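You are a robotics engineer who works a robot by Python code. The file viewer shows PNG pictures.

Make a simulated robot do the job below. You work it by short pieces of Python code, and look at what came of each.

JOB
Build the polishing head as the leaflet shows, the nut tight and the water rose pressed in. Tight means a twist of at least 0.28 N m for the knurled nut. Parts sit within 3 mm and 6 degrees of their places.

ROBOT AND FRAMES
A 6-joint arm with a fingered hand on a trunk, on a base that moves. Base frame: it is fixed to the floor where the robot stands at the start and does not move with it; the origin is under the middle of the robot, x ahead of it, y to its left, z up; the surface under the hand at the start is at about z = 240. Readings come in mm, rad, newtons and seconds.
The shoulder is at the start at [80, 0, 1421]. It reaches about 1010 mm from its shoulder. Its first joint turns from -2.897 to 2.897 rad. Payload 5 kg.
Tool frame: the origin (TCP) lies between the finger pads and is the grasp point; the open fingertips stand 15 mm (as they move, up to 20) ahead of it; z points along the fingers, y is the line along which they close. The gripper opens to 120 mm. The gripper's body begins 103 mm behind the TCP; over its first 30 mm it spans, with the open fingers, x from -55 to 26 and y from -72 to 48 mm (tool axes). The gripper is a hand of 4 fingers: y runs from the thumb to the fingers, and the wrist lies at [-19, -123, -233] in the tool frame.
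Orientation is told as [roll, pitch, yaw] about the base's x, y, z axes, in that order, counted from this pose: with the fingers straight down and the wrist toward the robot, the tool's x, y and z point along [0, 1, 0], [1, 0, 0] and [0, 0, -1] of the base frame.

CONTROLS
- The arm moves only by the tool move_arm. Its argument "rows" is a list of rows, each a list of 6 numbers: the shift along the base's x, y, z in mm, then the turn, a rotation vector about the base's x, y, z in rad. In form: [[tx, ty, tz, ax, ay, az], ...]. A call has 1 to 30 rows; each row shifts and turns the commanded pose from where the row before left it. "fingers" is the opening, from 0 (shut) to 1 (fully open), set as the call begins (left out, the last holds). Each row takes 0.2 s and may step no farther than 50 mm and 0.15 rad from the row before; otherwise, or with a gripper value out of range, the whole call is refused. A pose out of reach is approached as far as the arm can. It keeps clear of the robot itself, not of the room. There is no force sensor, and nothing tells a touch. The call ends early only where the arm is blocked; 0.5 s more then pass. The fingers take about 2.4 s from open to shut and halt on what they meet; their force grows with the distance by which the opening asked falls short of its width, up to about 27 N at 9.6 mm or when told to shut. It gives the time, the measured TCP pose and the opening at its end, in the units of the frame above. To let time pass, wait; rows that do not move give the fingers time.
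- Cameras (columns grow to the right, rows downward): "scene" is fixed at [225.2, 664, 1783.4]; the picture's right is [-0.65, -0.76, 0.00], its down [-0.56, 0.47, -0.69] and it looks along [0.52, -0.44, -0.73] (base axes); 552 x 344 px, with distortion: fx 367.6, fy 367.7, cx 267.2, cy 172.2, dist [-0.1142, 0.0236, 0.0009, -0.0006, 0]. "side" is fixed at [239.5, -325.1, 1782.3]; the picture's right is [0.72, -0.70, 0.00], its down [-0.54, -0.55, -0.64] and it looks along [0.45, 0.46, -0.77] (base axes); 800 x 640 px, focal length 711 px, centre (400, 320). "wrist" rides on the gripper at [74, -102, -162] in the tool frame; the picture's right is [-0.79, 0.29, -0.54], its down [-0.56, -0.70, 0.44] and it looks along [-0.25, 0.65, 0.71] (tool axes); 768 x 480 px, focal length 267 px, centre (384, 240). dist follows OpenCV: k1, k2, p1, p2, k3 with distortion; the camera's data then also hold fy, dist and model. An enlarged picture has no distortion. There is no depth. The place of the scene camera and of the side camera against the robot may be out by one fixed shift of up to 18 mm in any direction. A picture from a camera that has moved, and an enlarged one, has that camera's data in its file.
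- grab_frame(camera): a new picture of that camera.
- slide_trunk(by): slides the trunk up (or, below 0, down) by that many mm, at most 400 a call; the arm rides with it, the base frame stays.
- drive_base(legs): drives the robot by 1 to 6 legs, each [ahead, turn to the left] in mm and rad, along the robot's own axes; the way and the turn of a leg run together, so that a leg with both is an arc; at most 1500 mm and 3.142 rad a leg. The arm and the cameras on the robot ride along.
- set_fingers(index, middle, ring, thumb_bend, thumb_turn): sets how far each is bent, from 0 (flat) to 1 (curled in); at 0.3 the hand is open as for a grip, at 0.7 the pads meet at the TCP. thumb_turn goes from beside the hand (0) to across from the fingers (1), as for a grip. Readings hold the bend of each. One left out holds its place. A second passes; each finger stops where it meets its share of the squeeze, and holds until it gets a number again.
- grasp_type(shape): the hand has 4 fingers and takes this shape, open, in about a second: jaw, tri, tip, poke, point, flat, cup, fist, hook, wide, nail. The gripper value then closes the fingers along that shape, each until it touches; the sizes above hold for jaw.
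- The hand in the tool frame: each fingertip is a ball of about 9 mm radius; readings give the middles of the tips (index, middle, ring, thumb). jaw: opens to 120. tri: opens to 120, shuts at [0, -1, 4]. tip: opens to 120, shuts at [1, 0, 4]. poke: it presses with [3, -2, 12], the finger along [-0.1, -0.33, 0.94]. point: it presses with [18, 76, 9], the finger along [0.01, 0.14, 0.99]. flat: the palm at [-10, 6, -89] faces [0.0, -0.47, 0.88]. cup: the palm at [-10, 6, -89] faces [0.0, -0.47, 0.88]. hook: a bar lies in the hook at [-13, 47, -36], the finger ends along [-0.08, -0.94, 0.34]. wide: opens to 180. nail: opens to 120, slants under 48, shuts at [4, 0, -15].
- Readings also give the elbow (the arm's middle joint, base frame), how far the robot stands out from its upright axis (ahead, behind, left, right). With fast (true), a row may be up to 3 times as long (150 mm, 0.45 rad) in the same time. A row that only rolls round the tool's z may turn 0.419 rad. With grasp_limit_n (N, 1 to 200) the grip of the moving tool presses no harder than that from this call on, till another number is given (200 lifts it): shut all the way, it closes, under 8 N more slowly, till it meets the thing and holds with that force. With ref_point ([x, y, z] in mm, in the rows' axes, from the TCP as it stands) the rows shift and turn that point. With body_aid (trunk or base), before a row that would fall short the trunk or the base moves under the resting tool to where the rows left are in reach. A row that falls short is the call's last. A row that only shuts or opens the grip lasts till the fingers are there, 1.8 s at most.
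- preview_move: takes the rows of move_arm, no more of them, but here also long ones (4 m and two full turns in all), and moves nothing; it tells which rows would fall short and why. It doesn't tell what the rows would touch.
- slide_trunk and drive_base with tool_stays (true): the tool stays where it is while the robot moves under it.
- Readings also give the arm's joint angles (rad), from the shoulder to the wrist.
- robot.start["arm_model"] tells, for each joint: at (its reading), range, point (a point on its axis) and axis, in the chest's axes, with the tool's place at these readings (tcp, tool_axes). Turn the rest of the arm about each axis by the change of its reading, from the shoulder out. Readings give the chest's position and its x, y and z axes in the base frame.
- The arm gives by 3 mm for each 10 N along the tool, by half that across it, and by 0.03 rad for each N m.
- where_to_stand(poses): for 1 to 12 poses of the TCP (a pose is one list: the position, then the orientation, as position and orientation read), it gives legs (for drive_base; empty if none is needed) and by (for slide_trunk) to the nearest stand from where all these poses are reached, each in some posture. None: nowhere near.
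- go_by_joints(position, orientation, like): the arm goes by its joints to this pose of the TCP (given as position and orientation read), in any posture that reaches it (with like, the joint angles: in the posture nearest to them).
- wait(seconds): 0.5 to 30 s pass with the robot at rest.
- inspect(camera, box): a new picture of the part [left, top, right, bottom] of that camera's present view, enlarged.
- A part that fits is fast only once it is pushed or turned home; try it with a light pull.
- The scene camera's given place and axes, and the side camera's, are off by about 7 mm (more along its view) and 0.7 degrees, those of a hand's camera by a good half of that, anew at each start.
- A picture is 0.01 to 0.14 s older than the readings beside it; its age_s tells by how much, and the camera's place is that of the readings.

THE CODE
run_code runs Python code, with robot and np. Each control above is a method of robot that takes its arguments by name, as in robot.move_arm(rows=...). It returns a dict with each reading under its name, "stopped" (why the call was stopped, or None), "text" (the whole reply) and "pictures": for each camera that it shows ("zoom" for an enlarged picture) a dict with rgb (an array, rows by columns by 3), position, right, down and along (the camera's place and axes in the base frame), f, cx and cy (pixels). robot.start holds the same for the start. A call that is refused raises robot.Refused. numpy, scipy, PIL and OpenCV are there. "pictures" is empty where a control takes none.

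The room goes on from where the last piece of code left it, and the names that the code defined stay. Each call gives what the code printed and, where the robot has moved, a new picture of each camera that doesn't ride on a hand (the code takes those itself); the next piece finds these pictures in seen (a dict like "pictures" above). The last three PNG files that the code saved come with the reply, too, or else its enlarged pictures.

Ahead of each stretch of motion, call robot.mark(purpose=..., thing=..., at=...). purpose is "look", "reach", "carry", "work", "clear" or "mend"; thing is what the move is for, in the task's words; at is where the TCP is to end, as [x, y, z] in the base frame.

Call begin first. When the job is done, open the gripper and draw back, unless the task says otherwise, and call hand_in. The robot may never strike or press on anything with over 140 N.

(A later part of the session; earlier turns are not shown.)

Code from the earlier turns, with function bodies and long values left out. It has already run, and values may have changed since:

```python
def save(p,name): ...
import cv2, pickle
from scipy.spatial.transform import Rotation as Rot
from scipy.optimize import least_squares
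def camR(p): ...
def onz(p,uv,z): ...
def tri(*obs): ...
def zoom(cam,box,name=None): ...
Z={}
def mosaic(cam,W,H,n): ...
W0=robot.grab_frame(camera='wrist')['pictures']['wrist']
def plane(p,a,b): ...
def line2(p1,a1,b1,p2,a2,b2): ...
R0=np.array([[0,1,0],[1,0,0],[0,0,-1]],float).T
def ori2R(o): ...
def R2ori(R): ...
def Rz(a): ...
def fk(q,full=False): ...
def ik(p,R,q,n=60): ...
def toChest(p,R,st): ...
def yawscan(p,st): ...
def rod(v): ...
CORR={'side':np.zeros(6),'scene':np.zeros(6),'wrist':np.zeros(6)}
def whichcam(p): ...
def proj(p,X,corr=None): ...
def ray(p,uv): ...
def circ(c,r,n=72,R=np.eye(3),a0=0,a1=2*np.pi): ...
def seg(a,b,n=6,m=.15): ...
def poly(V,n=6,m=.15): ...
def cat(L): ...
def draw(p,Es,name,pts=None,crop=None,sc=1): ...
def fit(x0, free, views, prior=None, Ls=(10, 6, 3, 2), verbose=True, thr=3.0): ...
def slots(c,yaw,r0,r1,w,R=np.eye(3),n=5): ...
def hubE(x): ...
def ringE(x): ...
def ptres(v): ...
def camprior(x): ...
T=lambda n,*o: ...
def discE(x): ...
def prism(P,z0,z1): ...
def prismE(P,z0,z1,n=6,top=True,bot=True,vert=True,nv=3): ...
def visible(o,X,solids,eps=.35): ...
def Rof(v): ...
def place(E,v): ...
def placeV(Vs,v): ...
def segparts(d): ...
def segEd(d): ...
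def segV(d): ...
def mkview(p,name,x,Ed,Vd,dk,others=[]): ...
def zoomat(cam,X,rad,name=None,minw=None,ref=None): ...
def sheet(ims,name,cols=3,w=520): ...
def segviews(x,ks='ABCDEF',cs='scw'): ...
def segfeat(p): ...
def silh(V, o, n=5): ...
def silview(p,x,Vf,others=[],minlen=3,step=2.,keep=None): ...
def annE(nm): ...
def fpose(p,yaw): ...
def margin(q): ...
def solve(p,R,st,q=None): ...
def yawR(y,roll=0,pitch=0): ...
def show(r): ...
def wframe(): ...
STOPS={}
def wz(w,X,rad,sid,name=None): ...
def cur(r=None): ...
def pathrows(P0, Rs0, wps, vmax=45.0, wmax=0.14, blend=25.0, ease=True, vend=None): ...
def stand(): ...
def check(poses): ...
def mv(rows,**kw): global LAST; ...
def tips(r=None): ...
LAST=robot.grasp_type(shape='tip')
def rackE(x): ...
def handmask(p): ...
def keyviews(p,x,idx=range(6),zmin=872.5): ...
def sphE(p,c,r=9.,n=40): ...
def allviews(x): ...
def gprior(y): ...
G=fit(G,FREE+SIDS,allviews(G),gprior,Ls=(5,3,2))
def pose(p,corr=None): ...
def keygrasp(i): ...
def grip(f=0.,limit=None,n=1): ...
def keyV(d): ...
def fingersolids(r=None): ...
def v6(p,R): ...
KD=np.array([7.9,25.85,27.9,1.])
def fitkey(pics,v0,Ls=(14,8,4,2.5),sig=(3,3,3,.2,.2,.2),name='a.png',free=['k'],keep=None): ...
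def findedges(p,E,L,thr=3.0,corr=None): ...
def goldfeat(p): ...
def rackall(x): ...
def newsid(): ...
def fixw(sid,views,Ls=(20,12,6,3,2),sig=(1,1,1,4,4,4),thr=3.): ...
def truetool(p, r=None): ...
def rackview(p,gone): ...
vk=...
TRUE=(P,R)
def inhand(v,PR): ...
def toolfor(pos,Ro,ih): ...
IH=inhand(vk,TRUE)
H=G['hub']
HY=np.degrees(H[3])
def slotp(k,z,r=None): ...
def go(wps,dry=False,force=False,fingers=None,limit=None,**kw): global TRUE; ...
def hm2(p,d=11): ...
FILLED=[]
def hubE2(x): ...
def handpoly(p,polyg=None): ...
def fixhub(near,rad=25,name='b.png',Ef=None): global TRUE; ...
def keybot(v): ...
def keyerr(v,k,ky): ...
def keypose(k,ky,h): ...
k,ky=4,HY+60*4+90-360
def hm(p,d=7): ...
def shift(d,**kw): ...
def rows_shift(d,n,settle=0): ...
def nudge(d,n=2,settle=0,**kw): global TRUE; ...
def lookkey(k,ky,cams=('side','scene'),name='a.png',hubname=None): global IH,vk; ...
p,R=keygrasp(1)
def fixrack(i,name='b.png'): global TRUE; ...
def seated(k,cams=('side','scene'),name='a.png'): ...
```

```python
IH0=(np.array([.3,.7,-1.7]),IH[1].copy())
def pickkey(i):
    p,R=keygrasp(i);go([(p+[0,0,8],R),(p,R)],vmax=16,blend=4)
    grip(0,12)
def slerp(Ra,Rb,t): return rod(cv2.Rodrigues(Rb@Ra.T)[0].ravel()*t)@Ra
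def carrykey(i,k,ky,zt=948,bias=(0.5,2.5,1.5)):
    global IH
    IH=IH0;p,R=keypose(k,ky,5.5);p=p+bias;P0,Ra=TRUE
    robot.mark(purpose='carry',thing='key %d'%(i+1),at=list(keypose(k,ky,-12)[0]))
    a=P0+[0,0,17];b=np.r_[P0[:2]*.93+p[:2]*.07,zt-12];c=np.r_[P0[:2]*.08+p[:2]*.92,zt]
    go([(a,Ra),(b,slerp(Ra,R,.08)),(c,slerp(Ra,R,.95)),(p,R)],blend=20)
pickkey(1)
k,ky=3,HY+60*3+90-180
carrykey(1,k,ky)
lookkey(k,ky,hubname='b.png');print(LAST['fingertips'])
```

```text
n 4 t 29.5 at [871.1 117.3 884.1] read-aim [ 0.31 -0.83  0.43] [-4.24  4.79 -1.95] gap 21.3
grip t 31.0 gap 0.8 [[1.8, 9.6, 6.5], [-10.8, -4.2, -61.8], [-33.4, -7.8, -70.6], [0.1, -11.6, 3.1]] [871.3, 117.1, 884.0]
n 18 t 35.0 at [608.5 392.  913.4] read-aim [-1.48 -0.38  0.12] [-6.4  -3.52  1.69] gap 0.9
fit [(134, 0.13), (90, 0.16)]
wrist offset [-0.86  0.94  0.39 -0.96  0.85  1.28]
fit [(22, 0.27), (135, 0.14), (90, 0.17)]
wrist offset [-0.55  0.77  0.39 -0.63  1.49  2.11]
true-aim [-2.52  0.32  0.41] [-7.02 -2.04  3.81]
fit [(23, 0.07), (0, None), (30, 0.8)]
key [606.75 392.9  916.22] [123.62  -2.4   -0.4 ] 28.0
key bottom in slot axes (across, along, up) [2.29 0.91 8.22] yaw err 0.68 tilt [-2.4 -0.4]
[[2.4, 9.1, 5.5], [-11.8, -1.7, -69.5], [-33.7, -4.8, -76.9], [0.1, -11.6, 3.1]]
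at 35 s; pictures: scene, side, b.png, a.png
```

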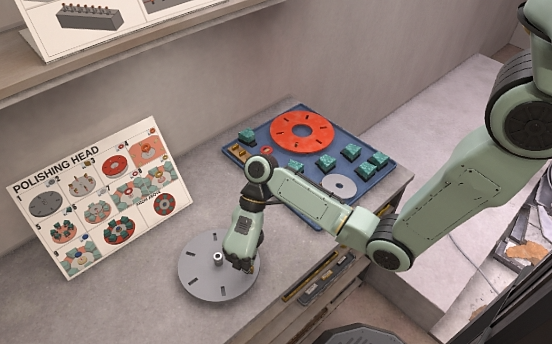

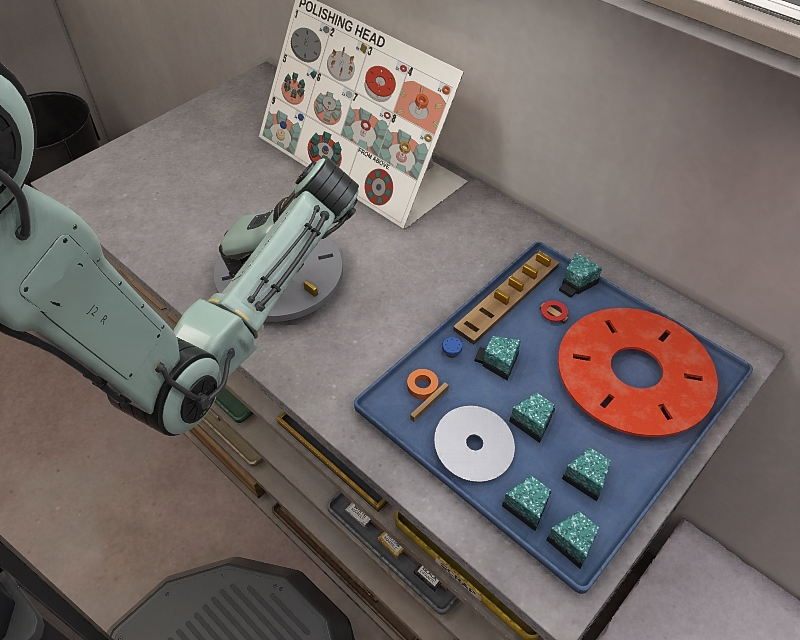

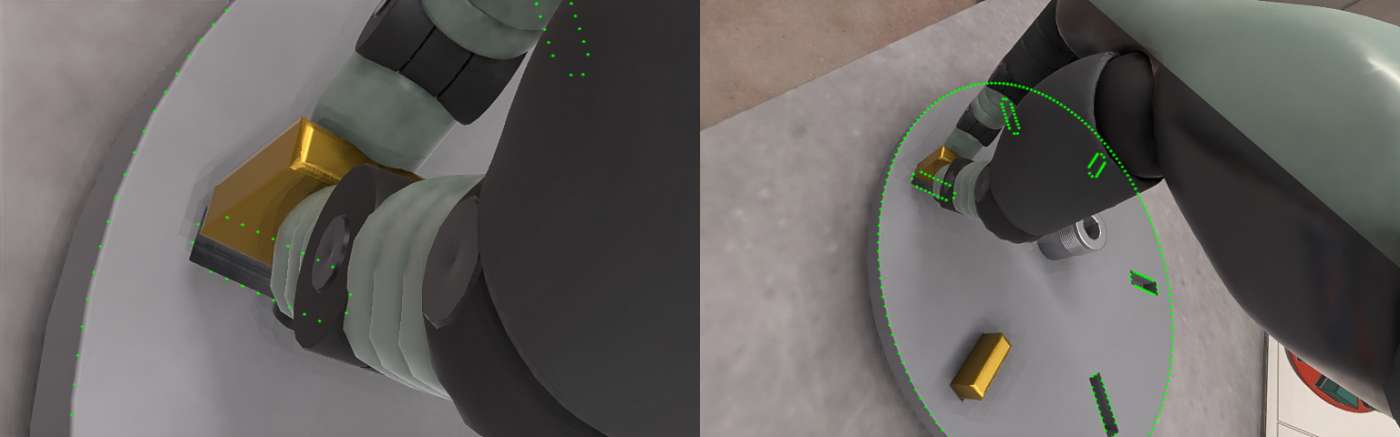

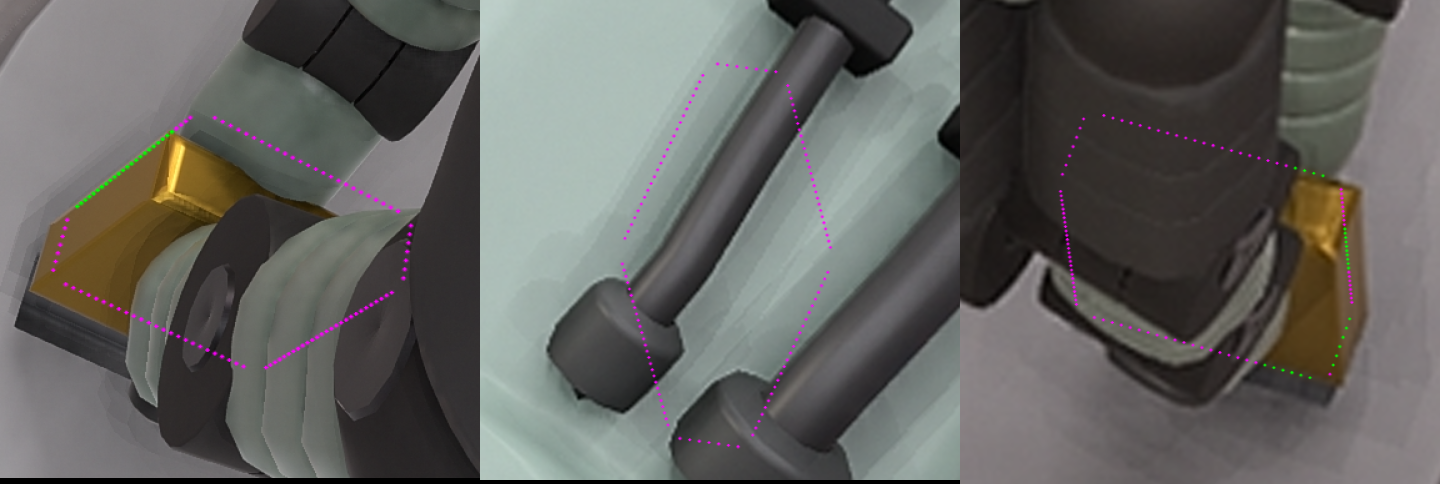

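```python
def goldmask(p,v,rad=30):
    q=goldfeat(p);m=(q['_s']>20).astype(np.uint8);m=cv2.morphologyEx(m,cv2.MORPH_OPEN,np.ones((3,3),np.uint8))
    n,lab=cv2.connectedComponents(m);hull=np.zeros_like(m);cv2.fillConvexPoly(hull,cv2.convexHull(proj(p,placeV(keyV(KD),v)[0]).astype(np.int32)),1)
    ids=[i for i in np.unique(lab[hull>0]) if i>0];return np.isin(lab,ids)
def coarse(pics,v0,sig):
    # the silhouette must just contain all brass pixels: support-function match
    D=[]
    for p in pics:
        m=goldmask(p,v0)
        if m.sum()<150: continue
        ys,xs=np.nonzero(m);Hh=cv2.convexHull(np.c_[xs,ys].astype(np.int32))[:,0]+.5;a=np.arange(48)*np.pi/24;N=np.c_[np.cos(a),np.sin(a)]
        D.append((p,N,(Hh@N.T).max(0),np.linalg.norm(pose(p)[1]-v0[:3])/p['f']))
    def res(v):
        V=placeV(keyV(KD),v)[0];r=[(v-v0)/sig*.15]
        for p,N,h,s in D:
            d=((proj(p,V)@N.T).max(0)-h)*s;r.append(np.where(d<0,d*2,np.sqrt(np.log1p((d/.7)**2))*.12))
        return np.concatenate(r)
    return least_squares(res,v0,x_scale=sig).x,[d[0] for d in D]
def lookkey(k,ky,cams=('side','scene'),name='a.png',hubname=None,sig=(1.5,1.5,1.5,.06,.06,.06),a=None):
    global IH,vk,PICS
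    a=a or fixhub(TRUE[0]+[0,0,-14],name=hubname);P,R=TRUE;sig=np.array(sig)
    v0=v6(P+R@IH[0],R@IH[1]);PICS=[a]+[zoomat(c,v0[:3]-[0,0,14],20) for c in cams]
    v1,pics=coarse(PICS,v0,sig) if keybot(v0)[2]>H[2] else (v0,PICS)
    vk=fitkey(pics,v1,Ls=(8,5,3.5,2.5),sig=sig,name=name,keep=lambda P:P[:,2]>H[2]+.3);IH=inhand(vk,TRUE)
    print('in hand',IH[0],np.degrees(cv2.Rodrigues(IH[1]@R0)[0].ravel()));return keyerr(vk,k,ky)
IH=IH0;lookkey(k,ky);
```

```text
fit [(135, 0.13), (90, 0.17)]
wrist offset [-0.78  0.86  0.32 -0.61  0.97  1.44]
fit [(23, 0.31), (135, 0.14), (90, 0.19)]
wrist offset [-0.56  0.76  0.32 -0.39  1.39  2.01]
true-aim [ 0.01  0.02 -0.04] [ 0.23 -0.1  -0.1 ]
fit [(45, 0.27), (47, 0.28)]
key [606.95 390.83 914.28] [122.68  -1.3   -0.07] 28.0
in hand [ 1.32 -1.41 -0.67] [ 3.85 -0.11 -5.65]
key bottom in slot axes (across, along, up) [0.99 1.71 6.27] yaw err -0.26 tilt [-1.3  -0.07]
at 35 s; pictures: a.png
```

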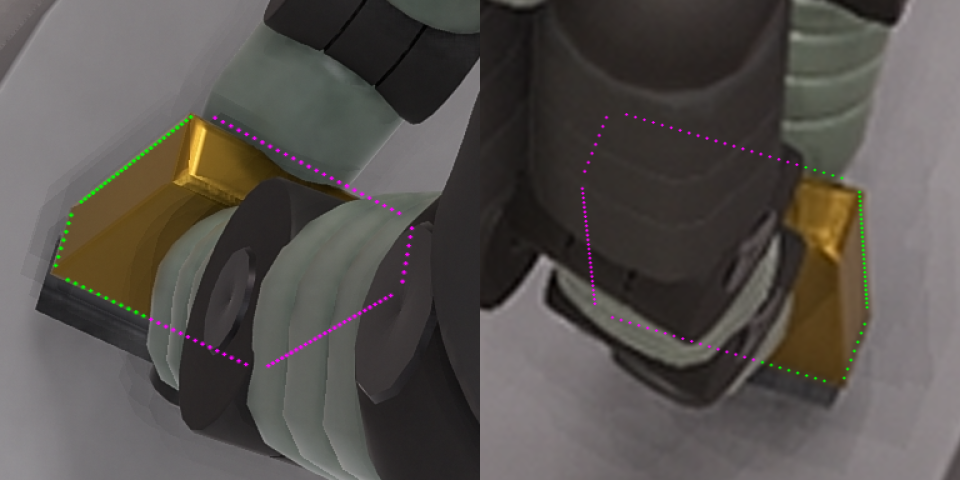

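```python
def fine(p,R,n=3,settle=1):
    global TRUE
    rv=cv2.Rodrigues(R@TRUE[1].T)[0].ravel();d=np.array(p)-TRUE[0]
    wts=np.arange(n,0,-1.)**1.0;wts/=wts.sum()
    mv([[float(a) for a in np.r_[d,rv]*w_] for w_ in wts]+[[0]*6]*settle);TRUE=(np.array(p,float),R);print('fine t',LAST['time'],'by',d,rv*1000,'read-aim',cur()[0]-p)
fine(*keypose(k,ky,1.3),n=2)
d=lookkey(k,ky,sig=(.7,.7,.7,.02,.02,.02))
```

```text
fine t 35.6 by [ 2.   -0.52 -4.92] [22.64  1.3   4.55] read-aim [ 1.84 -0.7   0.36]
fit [(137, 0.11), (92, 0.15)]
wrist offset [ 0.01  0.08 -0.71  0.61  3.42 -0.01]
fit [(21, 0.28), (137, 0.11), (93, 0.15)]
wrist offset [ 0.2  -0.01 -0.7   0.78  3.83  0.44]
true-aim [ 1.39 -0.58 -0.28] [ 3.08  5.86 -7.52]
fit [(48, 0.24), (46, 0.32)]
key [609.09 390.9  910.1 ] [122.16  -0.04   0.09] 28.0
in hand [ 1.91  0.27 -1.61] [ 4.17 -0.23 -5.29]
key bottom in slot axes (across, along, up) [ 0.44 -0.39  2.08] yaw err -0.79 tilt [-0.04  0.09]
at 36 s; pictures: scene, side, a.png
```

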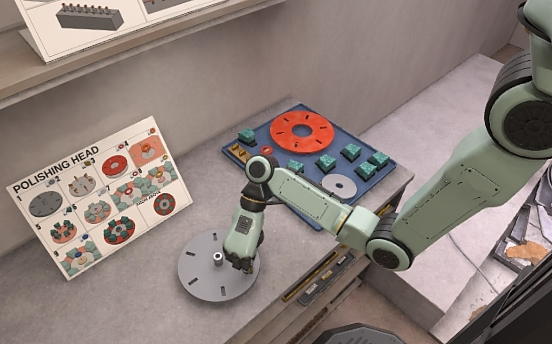

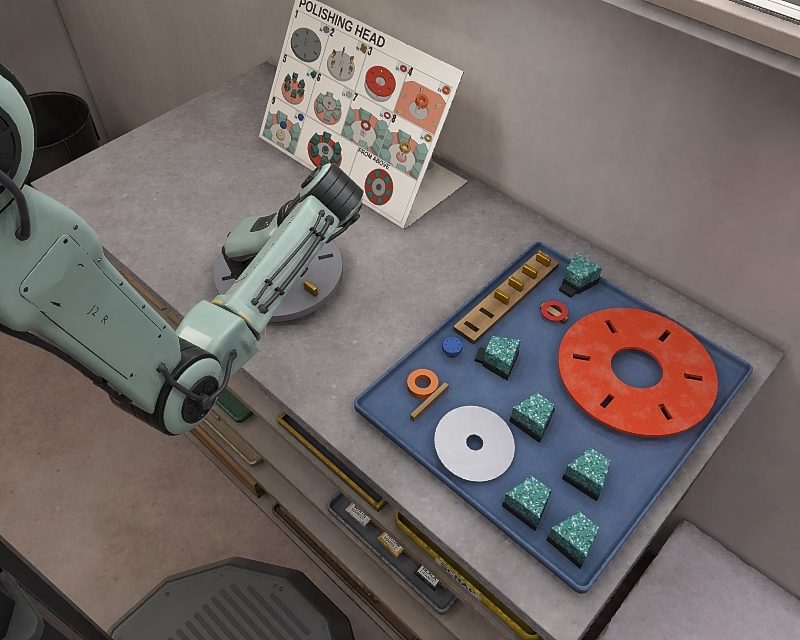

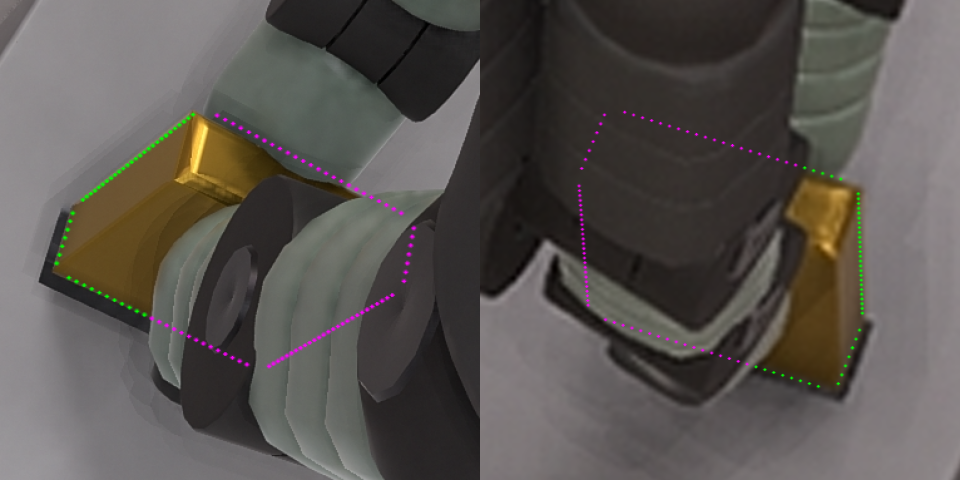

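```python
Ps,Rs_=cur(robot.start)
def mount(p,r): P,R=cur(r);return R.T@(np.array(p['position'])-P),camR(p)@R
for p,r_ in [(W0,robot.start),(Z['w1_k'],STOPS['p1']),(Z['w2_k'],STOPS['p2']),(PICS[0],LAST),(wframe(),LAST)]:
    m=mount(p,r_);print(m[0],cv2.Rodrigues(m[1]@mount(W0,robot.start)[1].T)[0].ravel()*1000,p['position'])
print(robot.grab_frame(camera='wrist').keys())
```

```text
[  74.4  -102.44 -161.4 ] [0. 0. 0.] [ 510.3 -295.7 1309.5]
[  72.81 -102.18 -160.3 ] [-0.83 -2.41 -0.07] [ 720.8 -114.2 1309. ]
[  73.07 -101.86 -161.42] [-1.18  1.58 -1.24] [ 722.   188.9 1104.9]
[  75.1  -101.12 -161.92] [-1.21  0.41  0.93] [ 595.8  257.9 1064. ]
[  75.1  -101.12 -161.92] [-1.21  0.41  0.93] [ 595.8  257.9 1064. ]
dict_keys(['stopped', 'text', 'taken', 'pictures'])
at 36 s; pictures: none, as the robot has not moved
```

```python
ms=[mount(p,r_) for p,r_ in [(W0,robot.start),(Z['w1_k'],STOPS['p1']),(Z['w2_k'],STOPS['p2']),(PICS[0],LAST)]]
MRn=Rot.from_matrix([m[1] for m in ms]).mean().as_matrix();Mtn=np.array([73.9,-101.9,-161.6])
Mt=Mtn+MRn.T@CORR['wrist'][:3];MR=rod(CORR['wrist'][3:]/1000).T@MRn   # true camera in the tool frame
def tipuv(p,T_): Y=MR@(np.array(T_)-Mt);return np.array([p['f']*Y[0]/Y[2]+p['cx'],p['f']*Y[1]/Y[2]+p['cy']]),Y[2]
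uv,dep=tipuv(Z['w2_t'],STOPS['p2']['fingertips'][0]);print(uv,dep,'seen (379,108)')
uv2,_=tipuv(Z['t'],[0.7,19.5,4.2]);print(uv2,'seen (402,115)')
e=(np.array([379,108])-uv+np.array([402,115])-uv2)/2*dep/Z['t']['f'];print(e)
Mt=Mt-MR.T@np.r_[e*.7,0]
def truetool(p,r=None):
    Rc,tc=pose(p);R=Rc.T@MR;return tc-R@Mt,R
TRUE=truetool(PICS[0]);IH=inhand(vk,TRUE);print(TRUE[0],cur()[0],IH[0])
def sink(k,ky,h):
    global TRUE
    p,R=keypose(k,ky,h);rv=cv2.Rodrigues(R@TRUE[1].T)[0].ravel();d=p-TRUE[0]
    rows=[[d[0],d[1],-.3,*rv]]+[[0,0,(d[2]+.3)/3,0,0,0]]*3
    mv([[float(a) for a in r_] for r_ in rows]);TRUE=(p,R);print('sink t',LAST['time'],d,'read-aim',cur()[0]-p,LAST['fingertips'][0],LAST['fingertips'][3])
sink(k,ky,-4)
d=lookkey(k,ky,sig=(.7,.7,1.5,.02,.02,.02))
```

```text
[382.49 112.43] 213.7256163068689 seen (379,108)
[406.49 118.43] seen (402,115)
[-0.53 -0.52]
[608.82 391.67 908.82] [611.3 391.5 909.1] [ 0.12 -0.71 -1.34]
sink t 36.7 [-0.14 -0.61 -6.08] read-aim [ 1.62 -0.36  0.56] [2.4, 9.1, 5.5] [0.1, -11.6, 3.1]
fit [(133, 0.11), (90, 0.14)]
wrist offset [-0.7   0.06  0.39 -0.15  2.37  0.46]
fit [(18, 0.27), (133, 0.12), (90, 0.15)]
wrist offset [-0.49 -0.04  0.4   0.12  2.92  0.9 ]
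true-aim [0.39 0.69 0.91] [-0.63  0.88 -5.81]
fit [(26, 0.08), (0, None), (28, 0.22)]
key [609.27 390.9  904.02] [122.61  -0.98  -0.07] 28.0
in hand [ 0.22 -0.83 -0.43] [ 5.03  0.16 -5.21]
key bottom in slot axes (across, along, up) [-0.09 -0.36 -4.  ] yaw err -0.33 tilt [-0.98 -0.07]
at 37 s; pictures: scene, side, a.png
```

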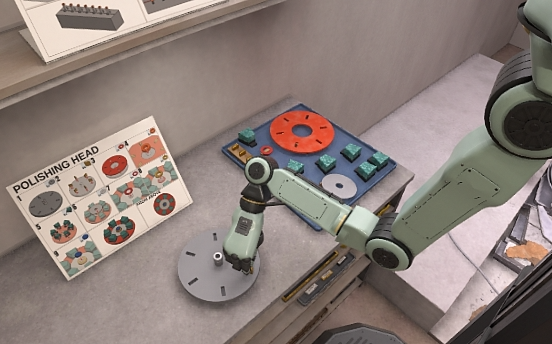

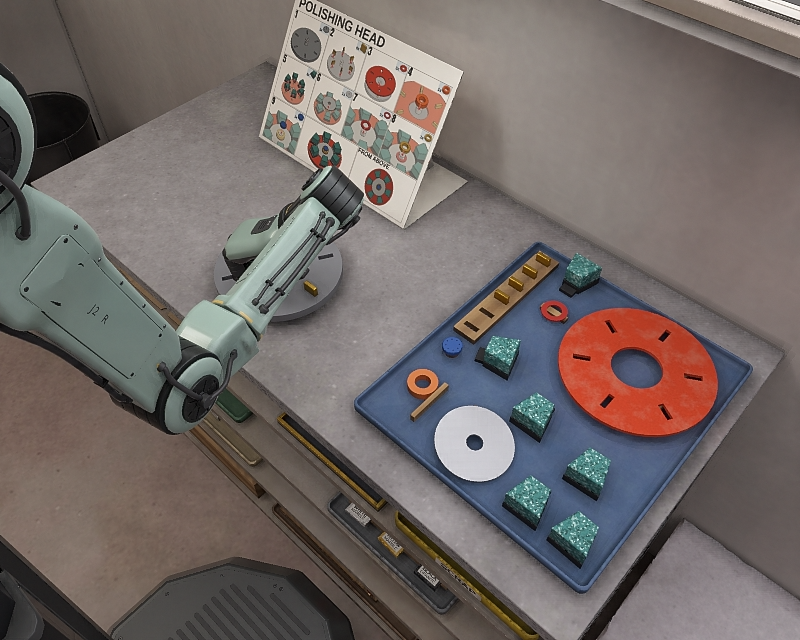

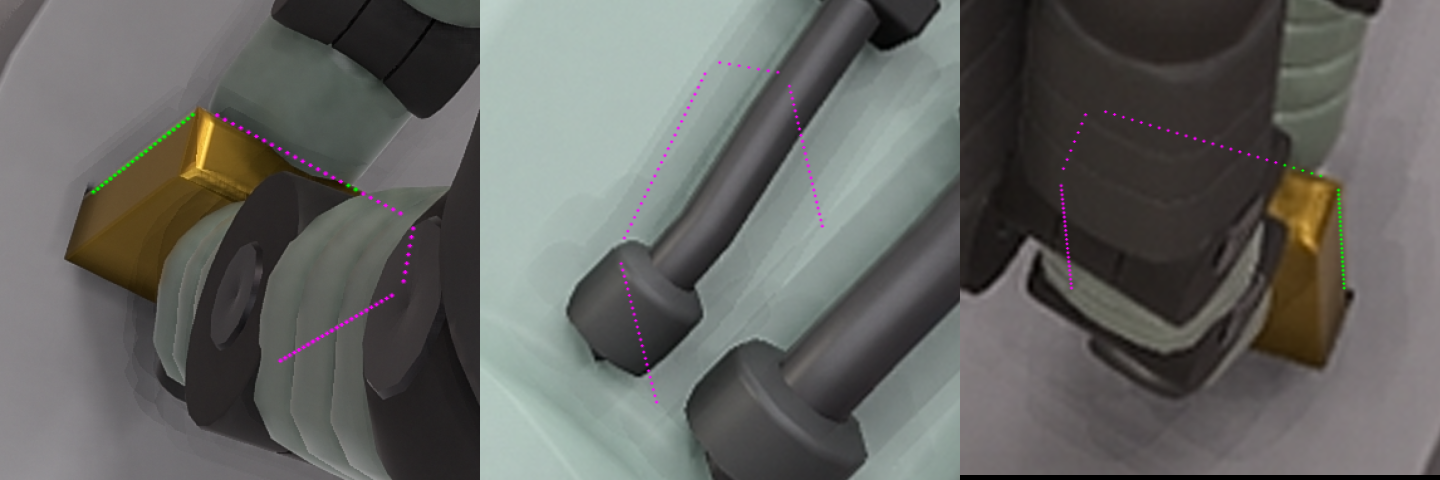

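```python
def finishkey(i,k,d,zt=940):
    nudge([0,0,-(11.6+d[2])],2)
    robot.mark(purpose='clear',thing='key %d'%(i+1),at=list(TRUE[0]+[0,0,35]))
    grip(22/120);FILLED.append(k)
def tokey(i,zt=940):
    robot.mark(purpose='reach',thing='key %d'%(i+1),at=list(keygrasp(i)[0]))
    p,R=keygrasp(i);P0,Ra=TRUE
    go([(P0+[0,0,18],Ra),(np.r_[P0[:2]*.94+p[:2]*.06,zt],slerp(Ra,R,.07)),(np.r_[P0[:2]*.06+p[:2]*.94,zt-15],slerp(Ra,R,.96)),(p+[-1,-1,20],R)],blend=20)
    fixrack(i,name=None)
finishkey(1,k,d);tokey(2,zt=945);seated(3,name='c.png')
IH0=(np.array([.2,0,-1.3]),IH[1].copy())
pickkey(2)
k,ky=0,HY+90-180
carrykey(2,k,ky,zt=936,bias=(1,1,0))
d=lookkey(k,ky,hubname='b.png')
```

```text
t 37.6 read [610.0, 390.3, 897.0] aim [609.07 391.76 896.05] [2.4, 9.1, 5.5] [0.1, -11.6, 3.1]
grip t 39.3 gap 27.2 [[0.7, 21.4, 5.3], [-11.2, -4.0, -57.5], [-32.5, -8.6, -66.0], [0.3, -25.7, 3.4]] [610.5, 389.4, 897.4]
n 18 t 43.9 at [909.8 117.6 903.3] read-aim [ 0.06 -1.58 -0.37] [-5.83 -3.31  4.03] gap 23.3
fit [(90, 0.28), (13, 0.16), (10, 0.13), (14, 0.36), (19, 0.07)]
wrist offset [-0.63  0.91  0.46  0.96 -4.35  3.14]
fit [(10, 0.14), (84, 0.32), (13, 0.27), (13, 0.21), (10, 0.08), (14, 0.35), (18, 0.13)]
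wrist offset [-0.09  1.11  1.01  0.87 -1.46  2.22]
true-aim [ 0.27 -1.08 -0.63] [-3.74 -2.05  4.77]
fit [(28, 0.27), (61, 0.18)]
key [608.74 390.   896.44] [303.42   0.74   0.71] 28.0
n 4 t 45.0 at [913.2 122.1 884.4] read-aim [2.46 1.92 0.73] [-5.83 -3.31  4.03] gap 23.3
grip t 46.3 gap 4.5 [[2.1, 9.3, 4.7], [-10.5, -3.3, -59.3], [-33.6, -8.1, -67.9], [-0.6, -12.9, 2.6]] [913.5, 121.8, 884.1]
n 12 t 49.8 at [753.7 483.2 912.2] read-aim [ 1.28 -0.3  -0.03] [ 4.57  3.82 -0.26] gap 3.4
fit [(130, 0.13), (70, 0.17)]
wrist offset [-2.73 -0.12 -1.16 -0.97 -2.    0.55]
fit [(22, 0.25), (130, 0.15), (70, 0.18)]
wrist offset [-2.86 -0.05 -1.25 -1.44 -2.35  0.62]
true-aim [-0.39  0.01 -0.37] [1.87 1.71 1.8 ]
fit [(55, 0.14), (58, 0.38)]
key [750.8  486.33 913.71] [-52.7   -4.3   -0.84] 28.0
in hand [ 0.23 -2.89 -2.11] [ 0.8  -1.24 -9.52]
key bottom in slot axes (across, along, up) [-1.46  0.55  5.77] yaw err 4.36 tilt [-4.3  -0.84]
at 50 s; pictures: scene, side, c.png, b.png, a.png
```

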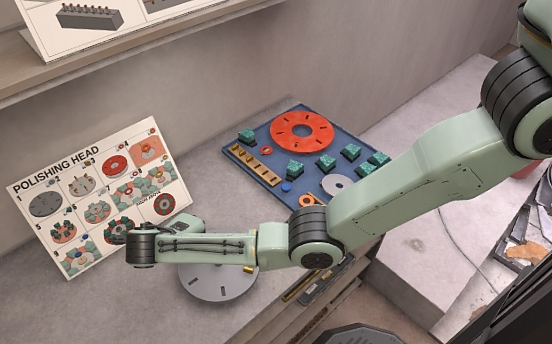

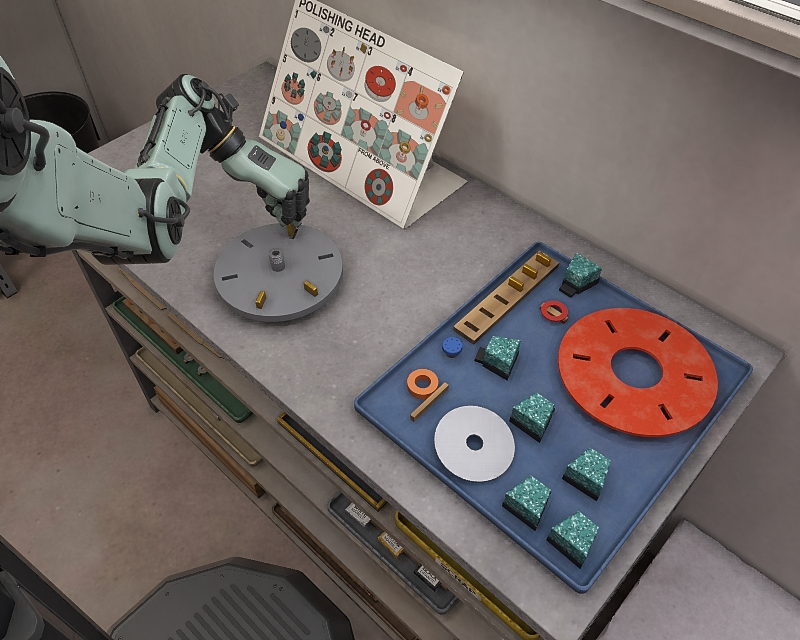

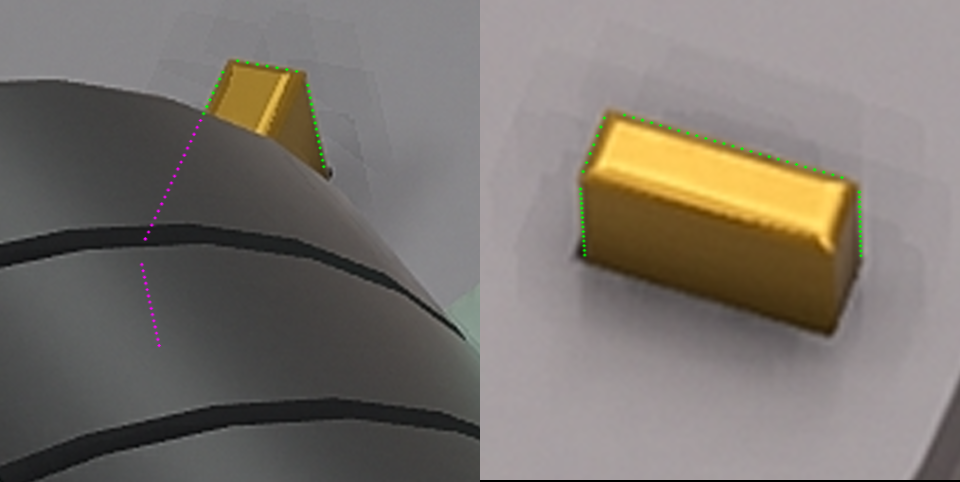

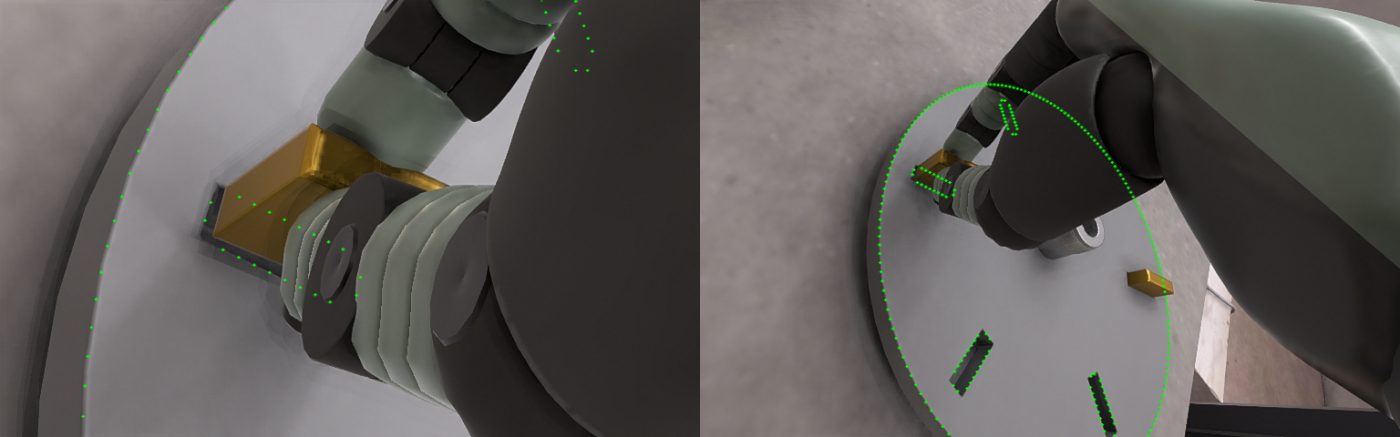

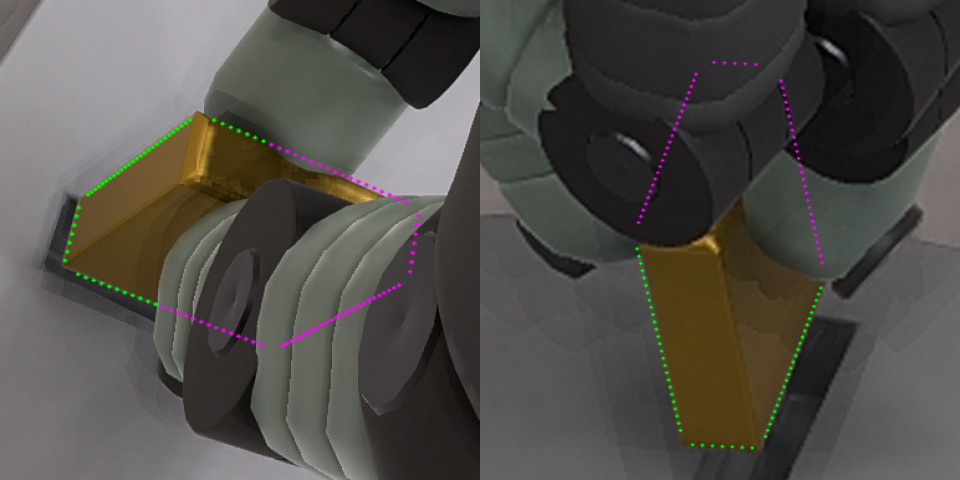

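```python
def insertkey(k,ky):
    fine(*keypose(k,ky,1.3),n=2)
    d=lookkey(k,ky,sig=(.8,.8,.8,.025,.025,.025),name='b.png')
    if np.abs(d[:2]).max()>1.0 or abs((np.degrees(vk[3])-ky+180)%360-180)>1.8:
        fine(*keypose(k,ky,1.0),n=1);d=lookkey(k,ky,sig=(.8,.8,.8,.025,.025,.025),name='b.png')
    if np.abs(d[:2]).max()>1.2 or d[2]>3.5: print('not in line');return d
    sink(k,ky,-4);return lookkey(k,ky,sig=(.7,.7,1.5,.025,.025,.025))
d=insertkey(k,ky)
```

```text
fine t 50.5 by [ 0.51 -3.57 -4.61] [ 75.63  11.81 -76.01] read-aim [4.06 1.35 1.35]
fit [(135, 0.15), (62, 0.16)]
wrist offset [-2.63  0.82 -0.42 -0.99  0.25 -0.13]
fit [(17, 0.25), (134, 0.14), (62, 0.17)]
wrist offset [-2.69  0.82 -0.37 -1.08 -0.19 -0.47]
true-aim [ 1.74 -0.22  0.62] [-0.68 -1.15  1.01]
fit [(54, 0.08), (50, 0.23)]
key [753.48 482.77 909.61] [-59.55  -0.23  -0.52] 28.0
in hand [ 0.51 -3.09 -1.78] [ 0.4  -0.93 -6.97]
key bottom in slot axes (across, along, up) [1.22 1.81 1.59] yaw err -2.49 tilt [-0.23 -0.52]
fine t 51.0 by [-1.81 -0.02 -0.61] [ 3.73  9.25 43.54] read-aim [ 1.43 -0.1   0.95]
fit [(134, 0.13), (62, 0.16)]
wrist offset [-1.92 -0.   -0.83 -1.11  0.42 -3.08]
fit [(19, 0.27), (134, 0.14), (63, 0.19)]
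wrist offset [-2.01 -0.07 -0.64 -1.11 -0.69 -4.06]
true-aim [-0.    0.34  0.38] [-4.71  1.55 -8.4 ]
fit [(54, 0.11), (53, 0.27)]
key [751.59 483.1  909.33] [-58.13  -0.41  -0.05] 28.0
in hand [ 0.54 -3.12 -1.71] [ 0.2  -0.88 -6.37]
key bottom in slot axes (across, along, up) [-0.13  0.17  1.31] yaw err -1.08 tilt [-0.41 -0.05]
sink t 52.2 [ 0.01 -0.37 -5.33] read-aim [0.42 0.02 0.09] [3.0, 7.5, 5.3] [-0.6, -12.9, 2.6]
fit [(129, 0.13), (61, 0.14)]
wrist offset [-2.74 -0.8  -0.86 -0.18 -2.8   0.87]
fit [(18, 0.23), (129, 0.13), (60, 0.16)]
wrist offset [-2.78 -0.79 -0.89 -0.34 -2.95  0.75]
true-aim [-0.42  0.32  0.09] [ 1.84 -0.01  9.8 ]
fit [(32, 0.06), (22, 0.08), (0, None)]
key [751.08 482.26 902.82] [-57.02   0.72  -0.15] 28.0
in hand [ 0.16 -2.47 -0.42] [ 0.65 -0.44 -5.84]
key bottom in slot axes (across, along, up) [-0.14 -0.38 -5.2 ] yaw err 0.04 tilt [ 0.72 -0.15]
at 52 s; pictures: scene, side, b.png, a.png
```

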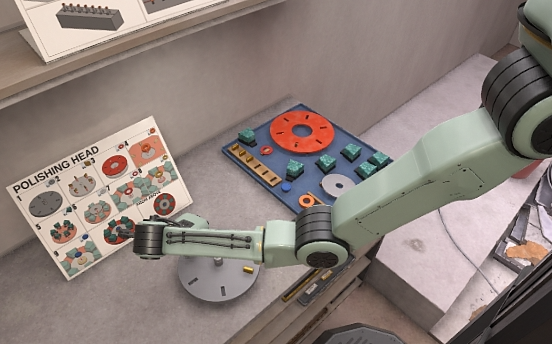

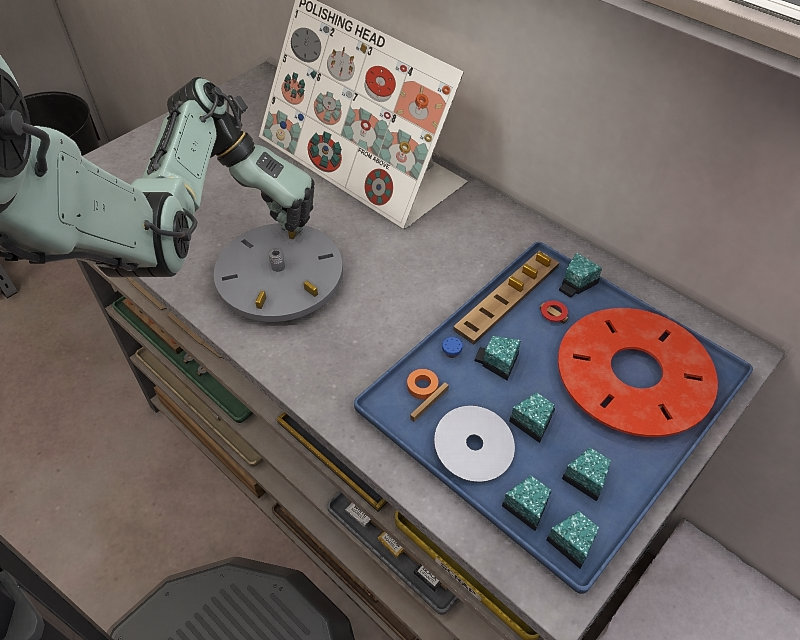

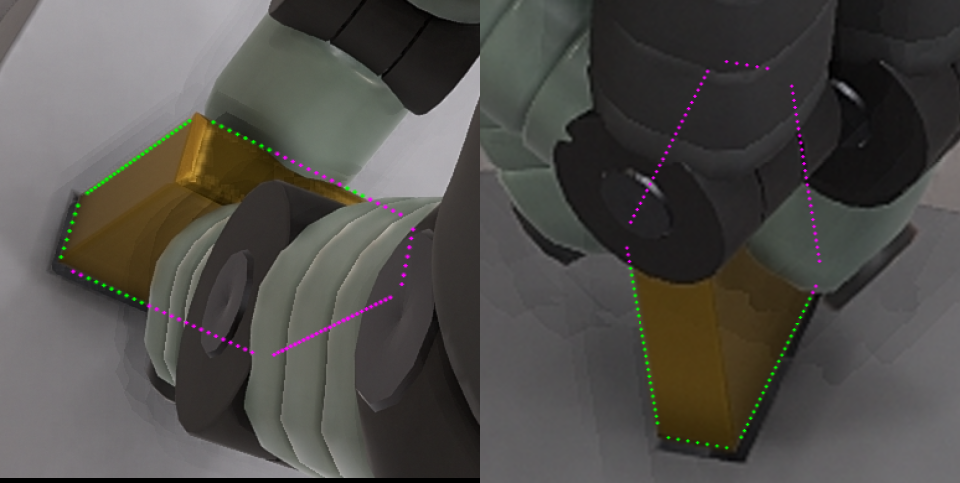

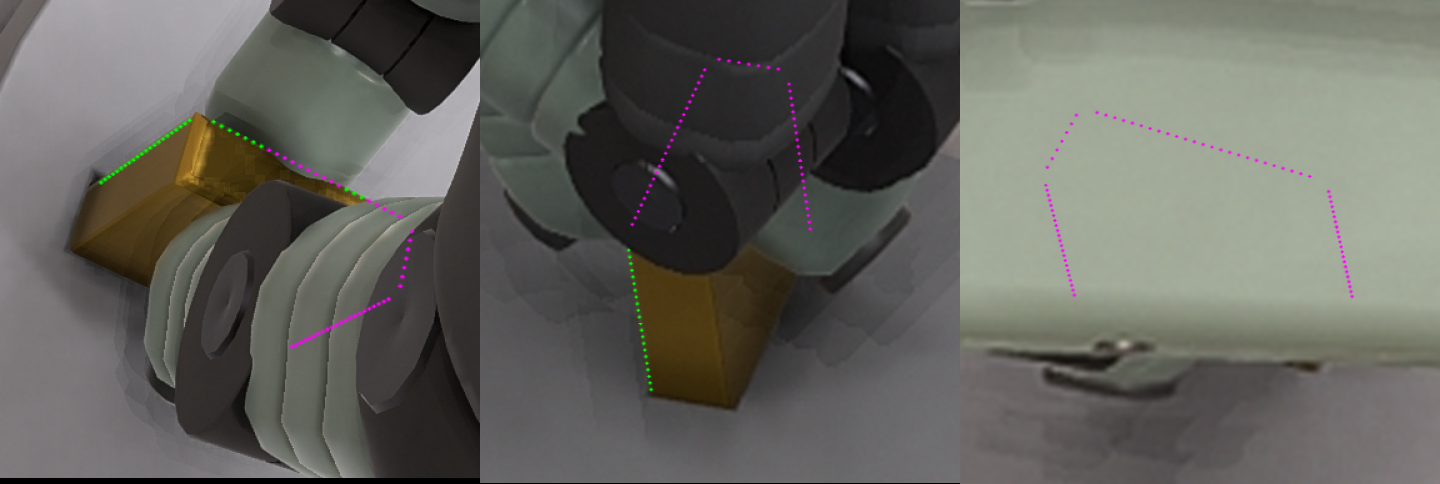

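```python
finishkey(2,k,[0,0,-4.4]);tokey(3,zt=932);seated(0,name='c.png')
IH0=(np.array([.3,-1.,-1.6]),rod(np.radians([2.8,-.3,-6.3]))@R0.T)
pickkey(3)
k,ky=2,HY+120+90-180
carrykey(3,k,ky,zt=958,bias=(1,1,0))
d=lookkey(k,ky,hubname='b.png')
```

```text
t 52.9 read [754.5, 480.0, 895.5] aim [752.06 479.99 895.2 ] [3.0, 7.5, 5.3] [-0.6, -12.9, 2.6]
grip t 54.4 gap 26.8 [[1.0, 22.2, 4.7], [-11.5, -3.8, -57.8], [-32.7, -8.1, -64.9], [0.1, -23.2, 3.4]] [754.3, 479.7, 895.1]
n 12 t 57.3 at [950.4 120.3 901.7] read-aim [ 0.76 -0.89 -2.01] [-2.15  2.9  -2.96] gap 20.7
fit [(108, 0.28), (12, 0.18), (11, 0.13), (15, 0.12)]
wrist offset [-2.31 -0.07 -1.39  1.29 -0.82  1.28]
fit [(13, 0.16), (108, 0.27), (12, 0.16), (12, 0.23), (11, 0.13), (15, 0.11)]
wrist offset [-2.06  0.3  -1.32 -0.25  0.16  0.83]
true-aim [ 0.23 -1.32 -1.94] [-1.01  3.21 -4.31]
fit [(58, 0.18), (60, 0.12)]
key [751.32 482.62 896.29] [123.36   0.68   0.39] 28.0
n 4 t 58.8 at [950.9 121.7 883.9] read-aim [ 0.26 -0.49  0.19] [4.99 0.26 3.04] gap 20.7
grip t 60.3 gap 3.5 [[2.8, 9.9, 5.1], [-11.8, -4.0, -62.6], [-33.4, -8.0, -72.1], [0.0, -10.7, 3.0]] [951.2, 121.7, 883.8]
n 15 t 64.4 at [609.8 474.8 913.7] read-aim [ 3.37 -2.08  1.73] [-2.29 -0.79  3.52] gap 3.0
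fit [(123, 0.13), (94, 0.14)]
wrist offset [-1.5  -0.32  0.58  1.38  2.3   2.06]
fit [(24, 0.36), (123, 0.13), (94, 0.15)]
wrist offset [-1.53 -0.59  0.5   1.87  2.02  2.75]
true-aim [ 0.72 -1.13  1.33] [1.14 1.57 3.78]
fit [(43, 0.35), (62, 1.08), (92, 0.18)]
key [607.15 474.91 914.95] [62.    1.   -0.59] 28.0
in hand [-0.46 -0.62 -1.69] [ 1.64 -0.43 -5.15]
key bottom in slot axes (across, along, up) [ 1.53 -2.42  6.94] yaw err -0.94 tilt [ 1.   -0.59]
at 64 s; pictures: scene, side, c.png, b.png, a.png
```

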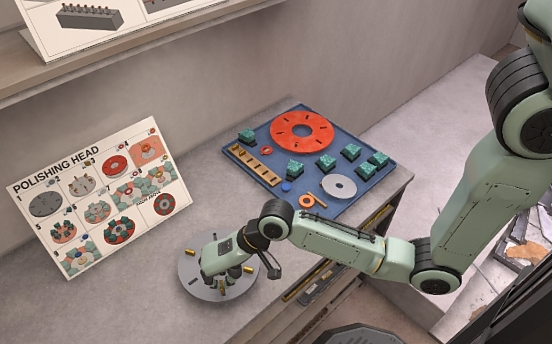

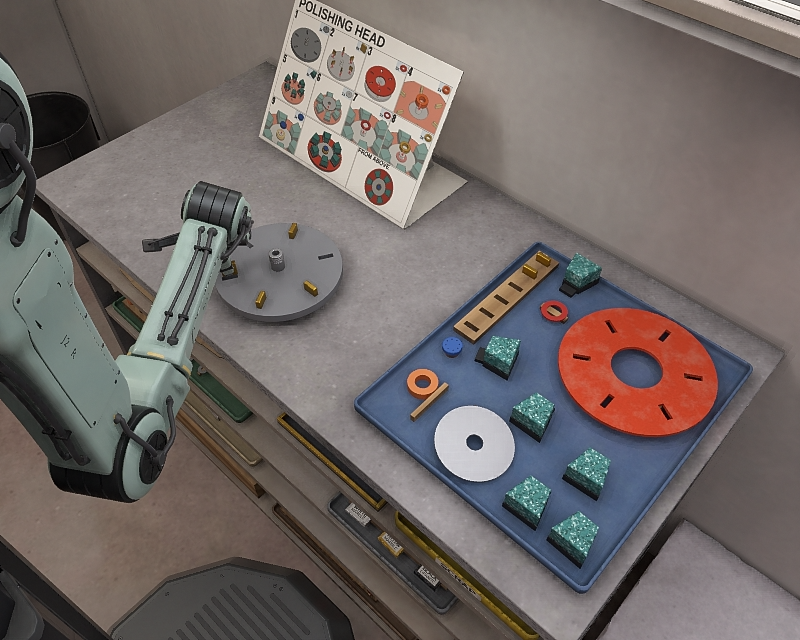

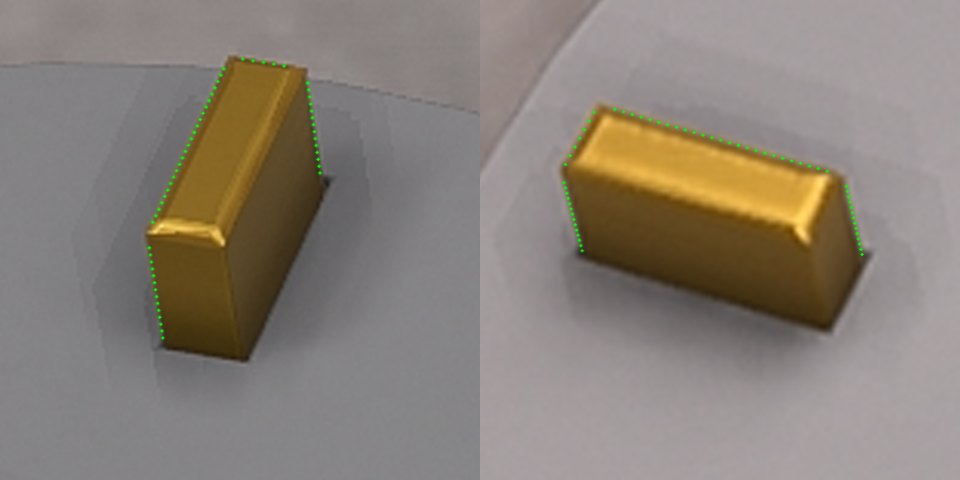

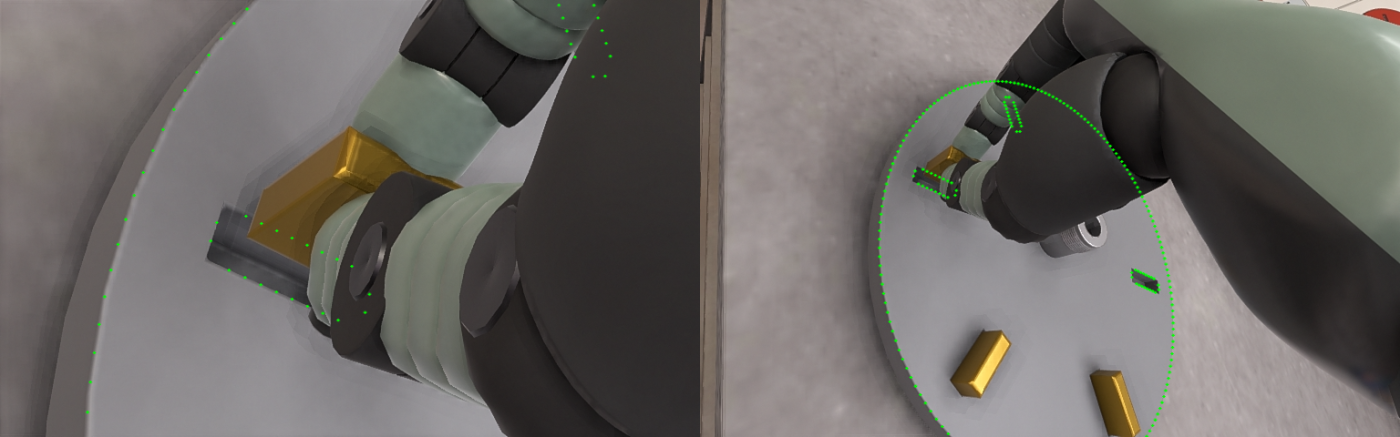

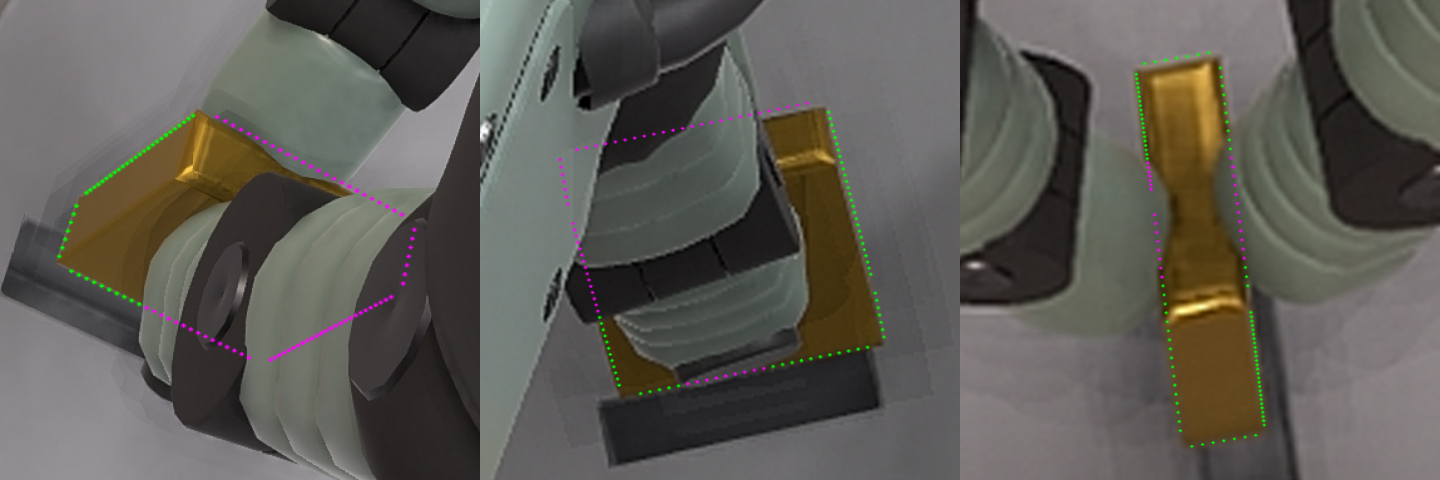

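```python
x={'k':vk.copy(),'keyd':KD.copy()}
qs=[dict(goldfeat(p),mask=hm(p)) for p in PICS]
for L in (5,3,2):
    vs=[silview(q,x,lambda y:placeV(keyV(y['keyd']),y['k']),step=1.) for q in qs]
    x=fit(x,['k','keyd'],vs,Ls=(L,),thr=5,prior=lambda y:(y['keyd']-KD)/[.3,.3,1,.05])
print(x['keyd'],x['k'][:3],np.degrees(x['k'][3:]))
KD=np.array([x['keyd'][0],x['keyd'][1],x['keyd'][2],1.]);vk=x['k'];IH=inhand(vk,TRUE);keyerr(vk,k,ky)
d=insertkey(k,ky)
```

```text
fit [(45, 0.16), (66, 0.44), (91, 0.21)]
fit [(44, 0.08), (64, 0.45), (89, 0.14)]
fit [(44, 0.09), (64, 0.46), (89, 0.13)]
[ 7.57 25.38 27.21  1.  ] [607.07 475.17 914.3 ] [61.03  0.39 -0.01]
key bottom in slot axes (across, along, up) [ 1.32 -2.12  7.07] yaw err -1.91 tilt [ 0.39 -0.01]
fine t 65.1 by [-2.5  -0.03 -5.77] [-6.87  0.05 33.4 ] read-aim [ 0.16 -0.23  0.87]
fit [(114, 0.13), (89, 0.15)]
wrist offset [-1.26 -0.62 -1.36  2.42  0.18  0.84]
fit [(19, 0.35), (114, 0.13), (89, 0.14)]
wrist offset [-1.27 -0.91 -1.43  3.08 -0.01  1.46]
true-aim [-0.41  0.66  0.39] [ 6.79 -0.46  0.68]
fit [(44, 0.19), (63, 0.33), (84, 0.23)]
key [604.5  476.03 908.56] [62.61 -0.01  0.33] 27.208035732059578
in hand [-0.41 -0.14 -0.64] [ 2.98 -0.16 -3.8 ]
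key bottom in slot axes (across, along, up) [0.67 0.63 1.33] yaw err -0.33 tilt [-0.01  0.33]
sink t 66.2 [ 0.1  -0.89 -5.33] read-aim [ 1.27 -0.   -1.4 ] [2.8, 9.9, 5.1] [0.0, -10.7, 3.0]
fit [(114, 0.12), (87, 0.16)]
wrist offset [-0.77 -0.46 -0.21  1.41  1.79  1.58]
fit [(17, 0.37), (114, 0.11), (87, 0.14)]
wrist offset [-0.79 -0.6  -0.28  1.73  1.58  1.87]
true-aim [-0.84  0.3  -0.62] [-6.3  -0.54 -7.65]
fit [(23, 0.13), (32, 0.29), (59, 0.16)]
key [603.68 475.41 902.74] [62.15 -0.79 -1.  ] 27.208035732059578
in hand [-0.37 -0.2  -0.78] [ 2.87 -1.22 -3.46]
key bottom in slot axes (across, along, up) [-0.3   0.34 -4.48] yaw err -0.80 tilt [-0.79 -1.  ]
at 66 s; pictures: scene, side, b.png, a.png
```

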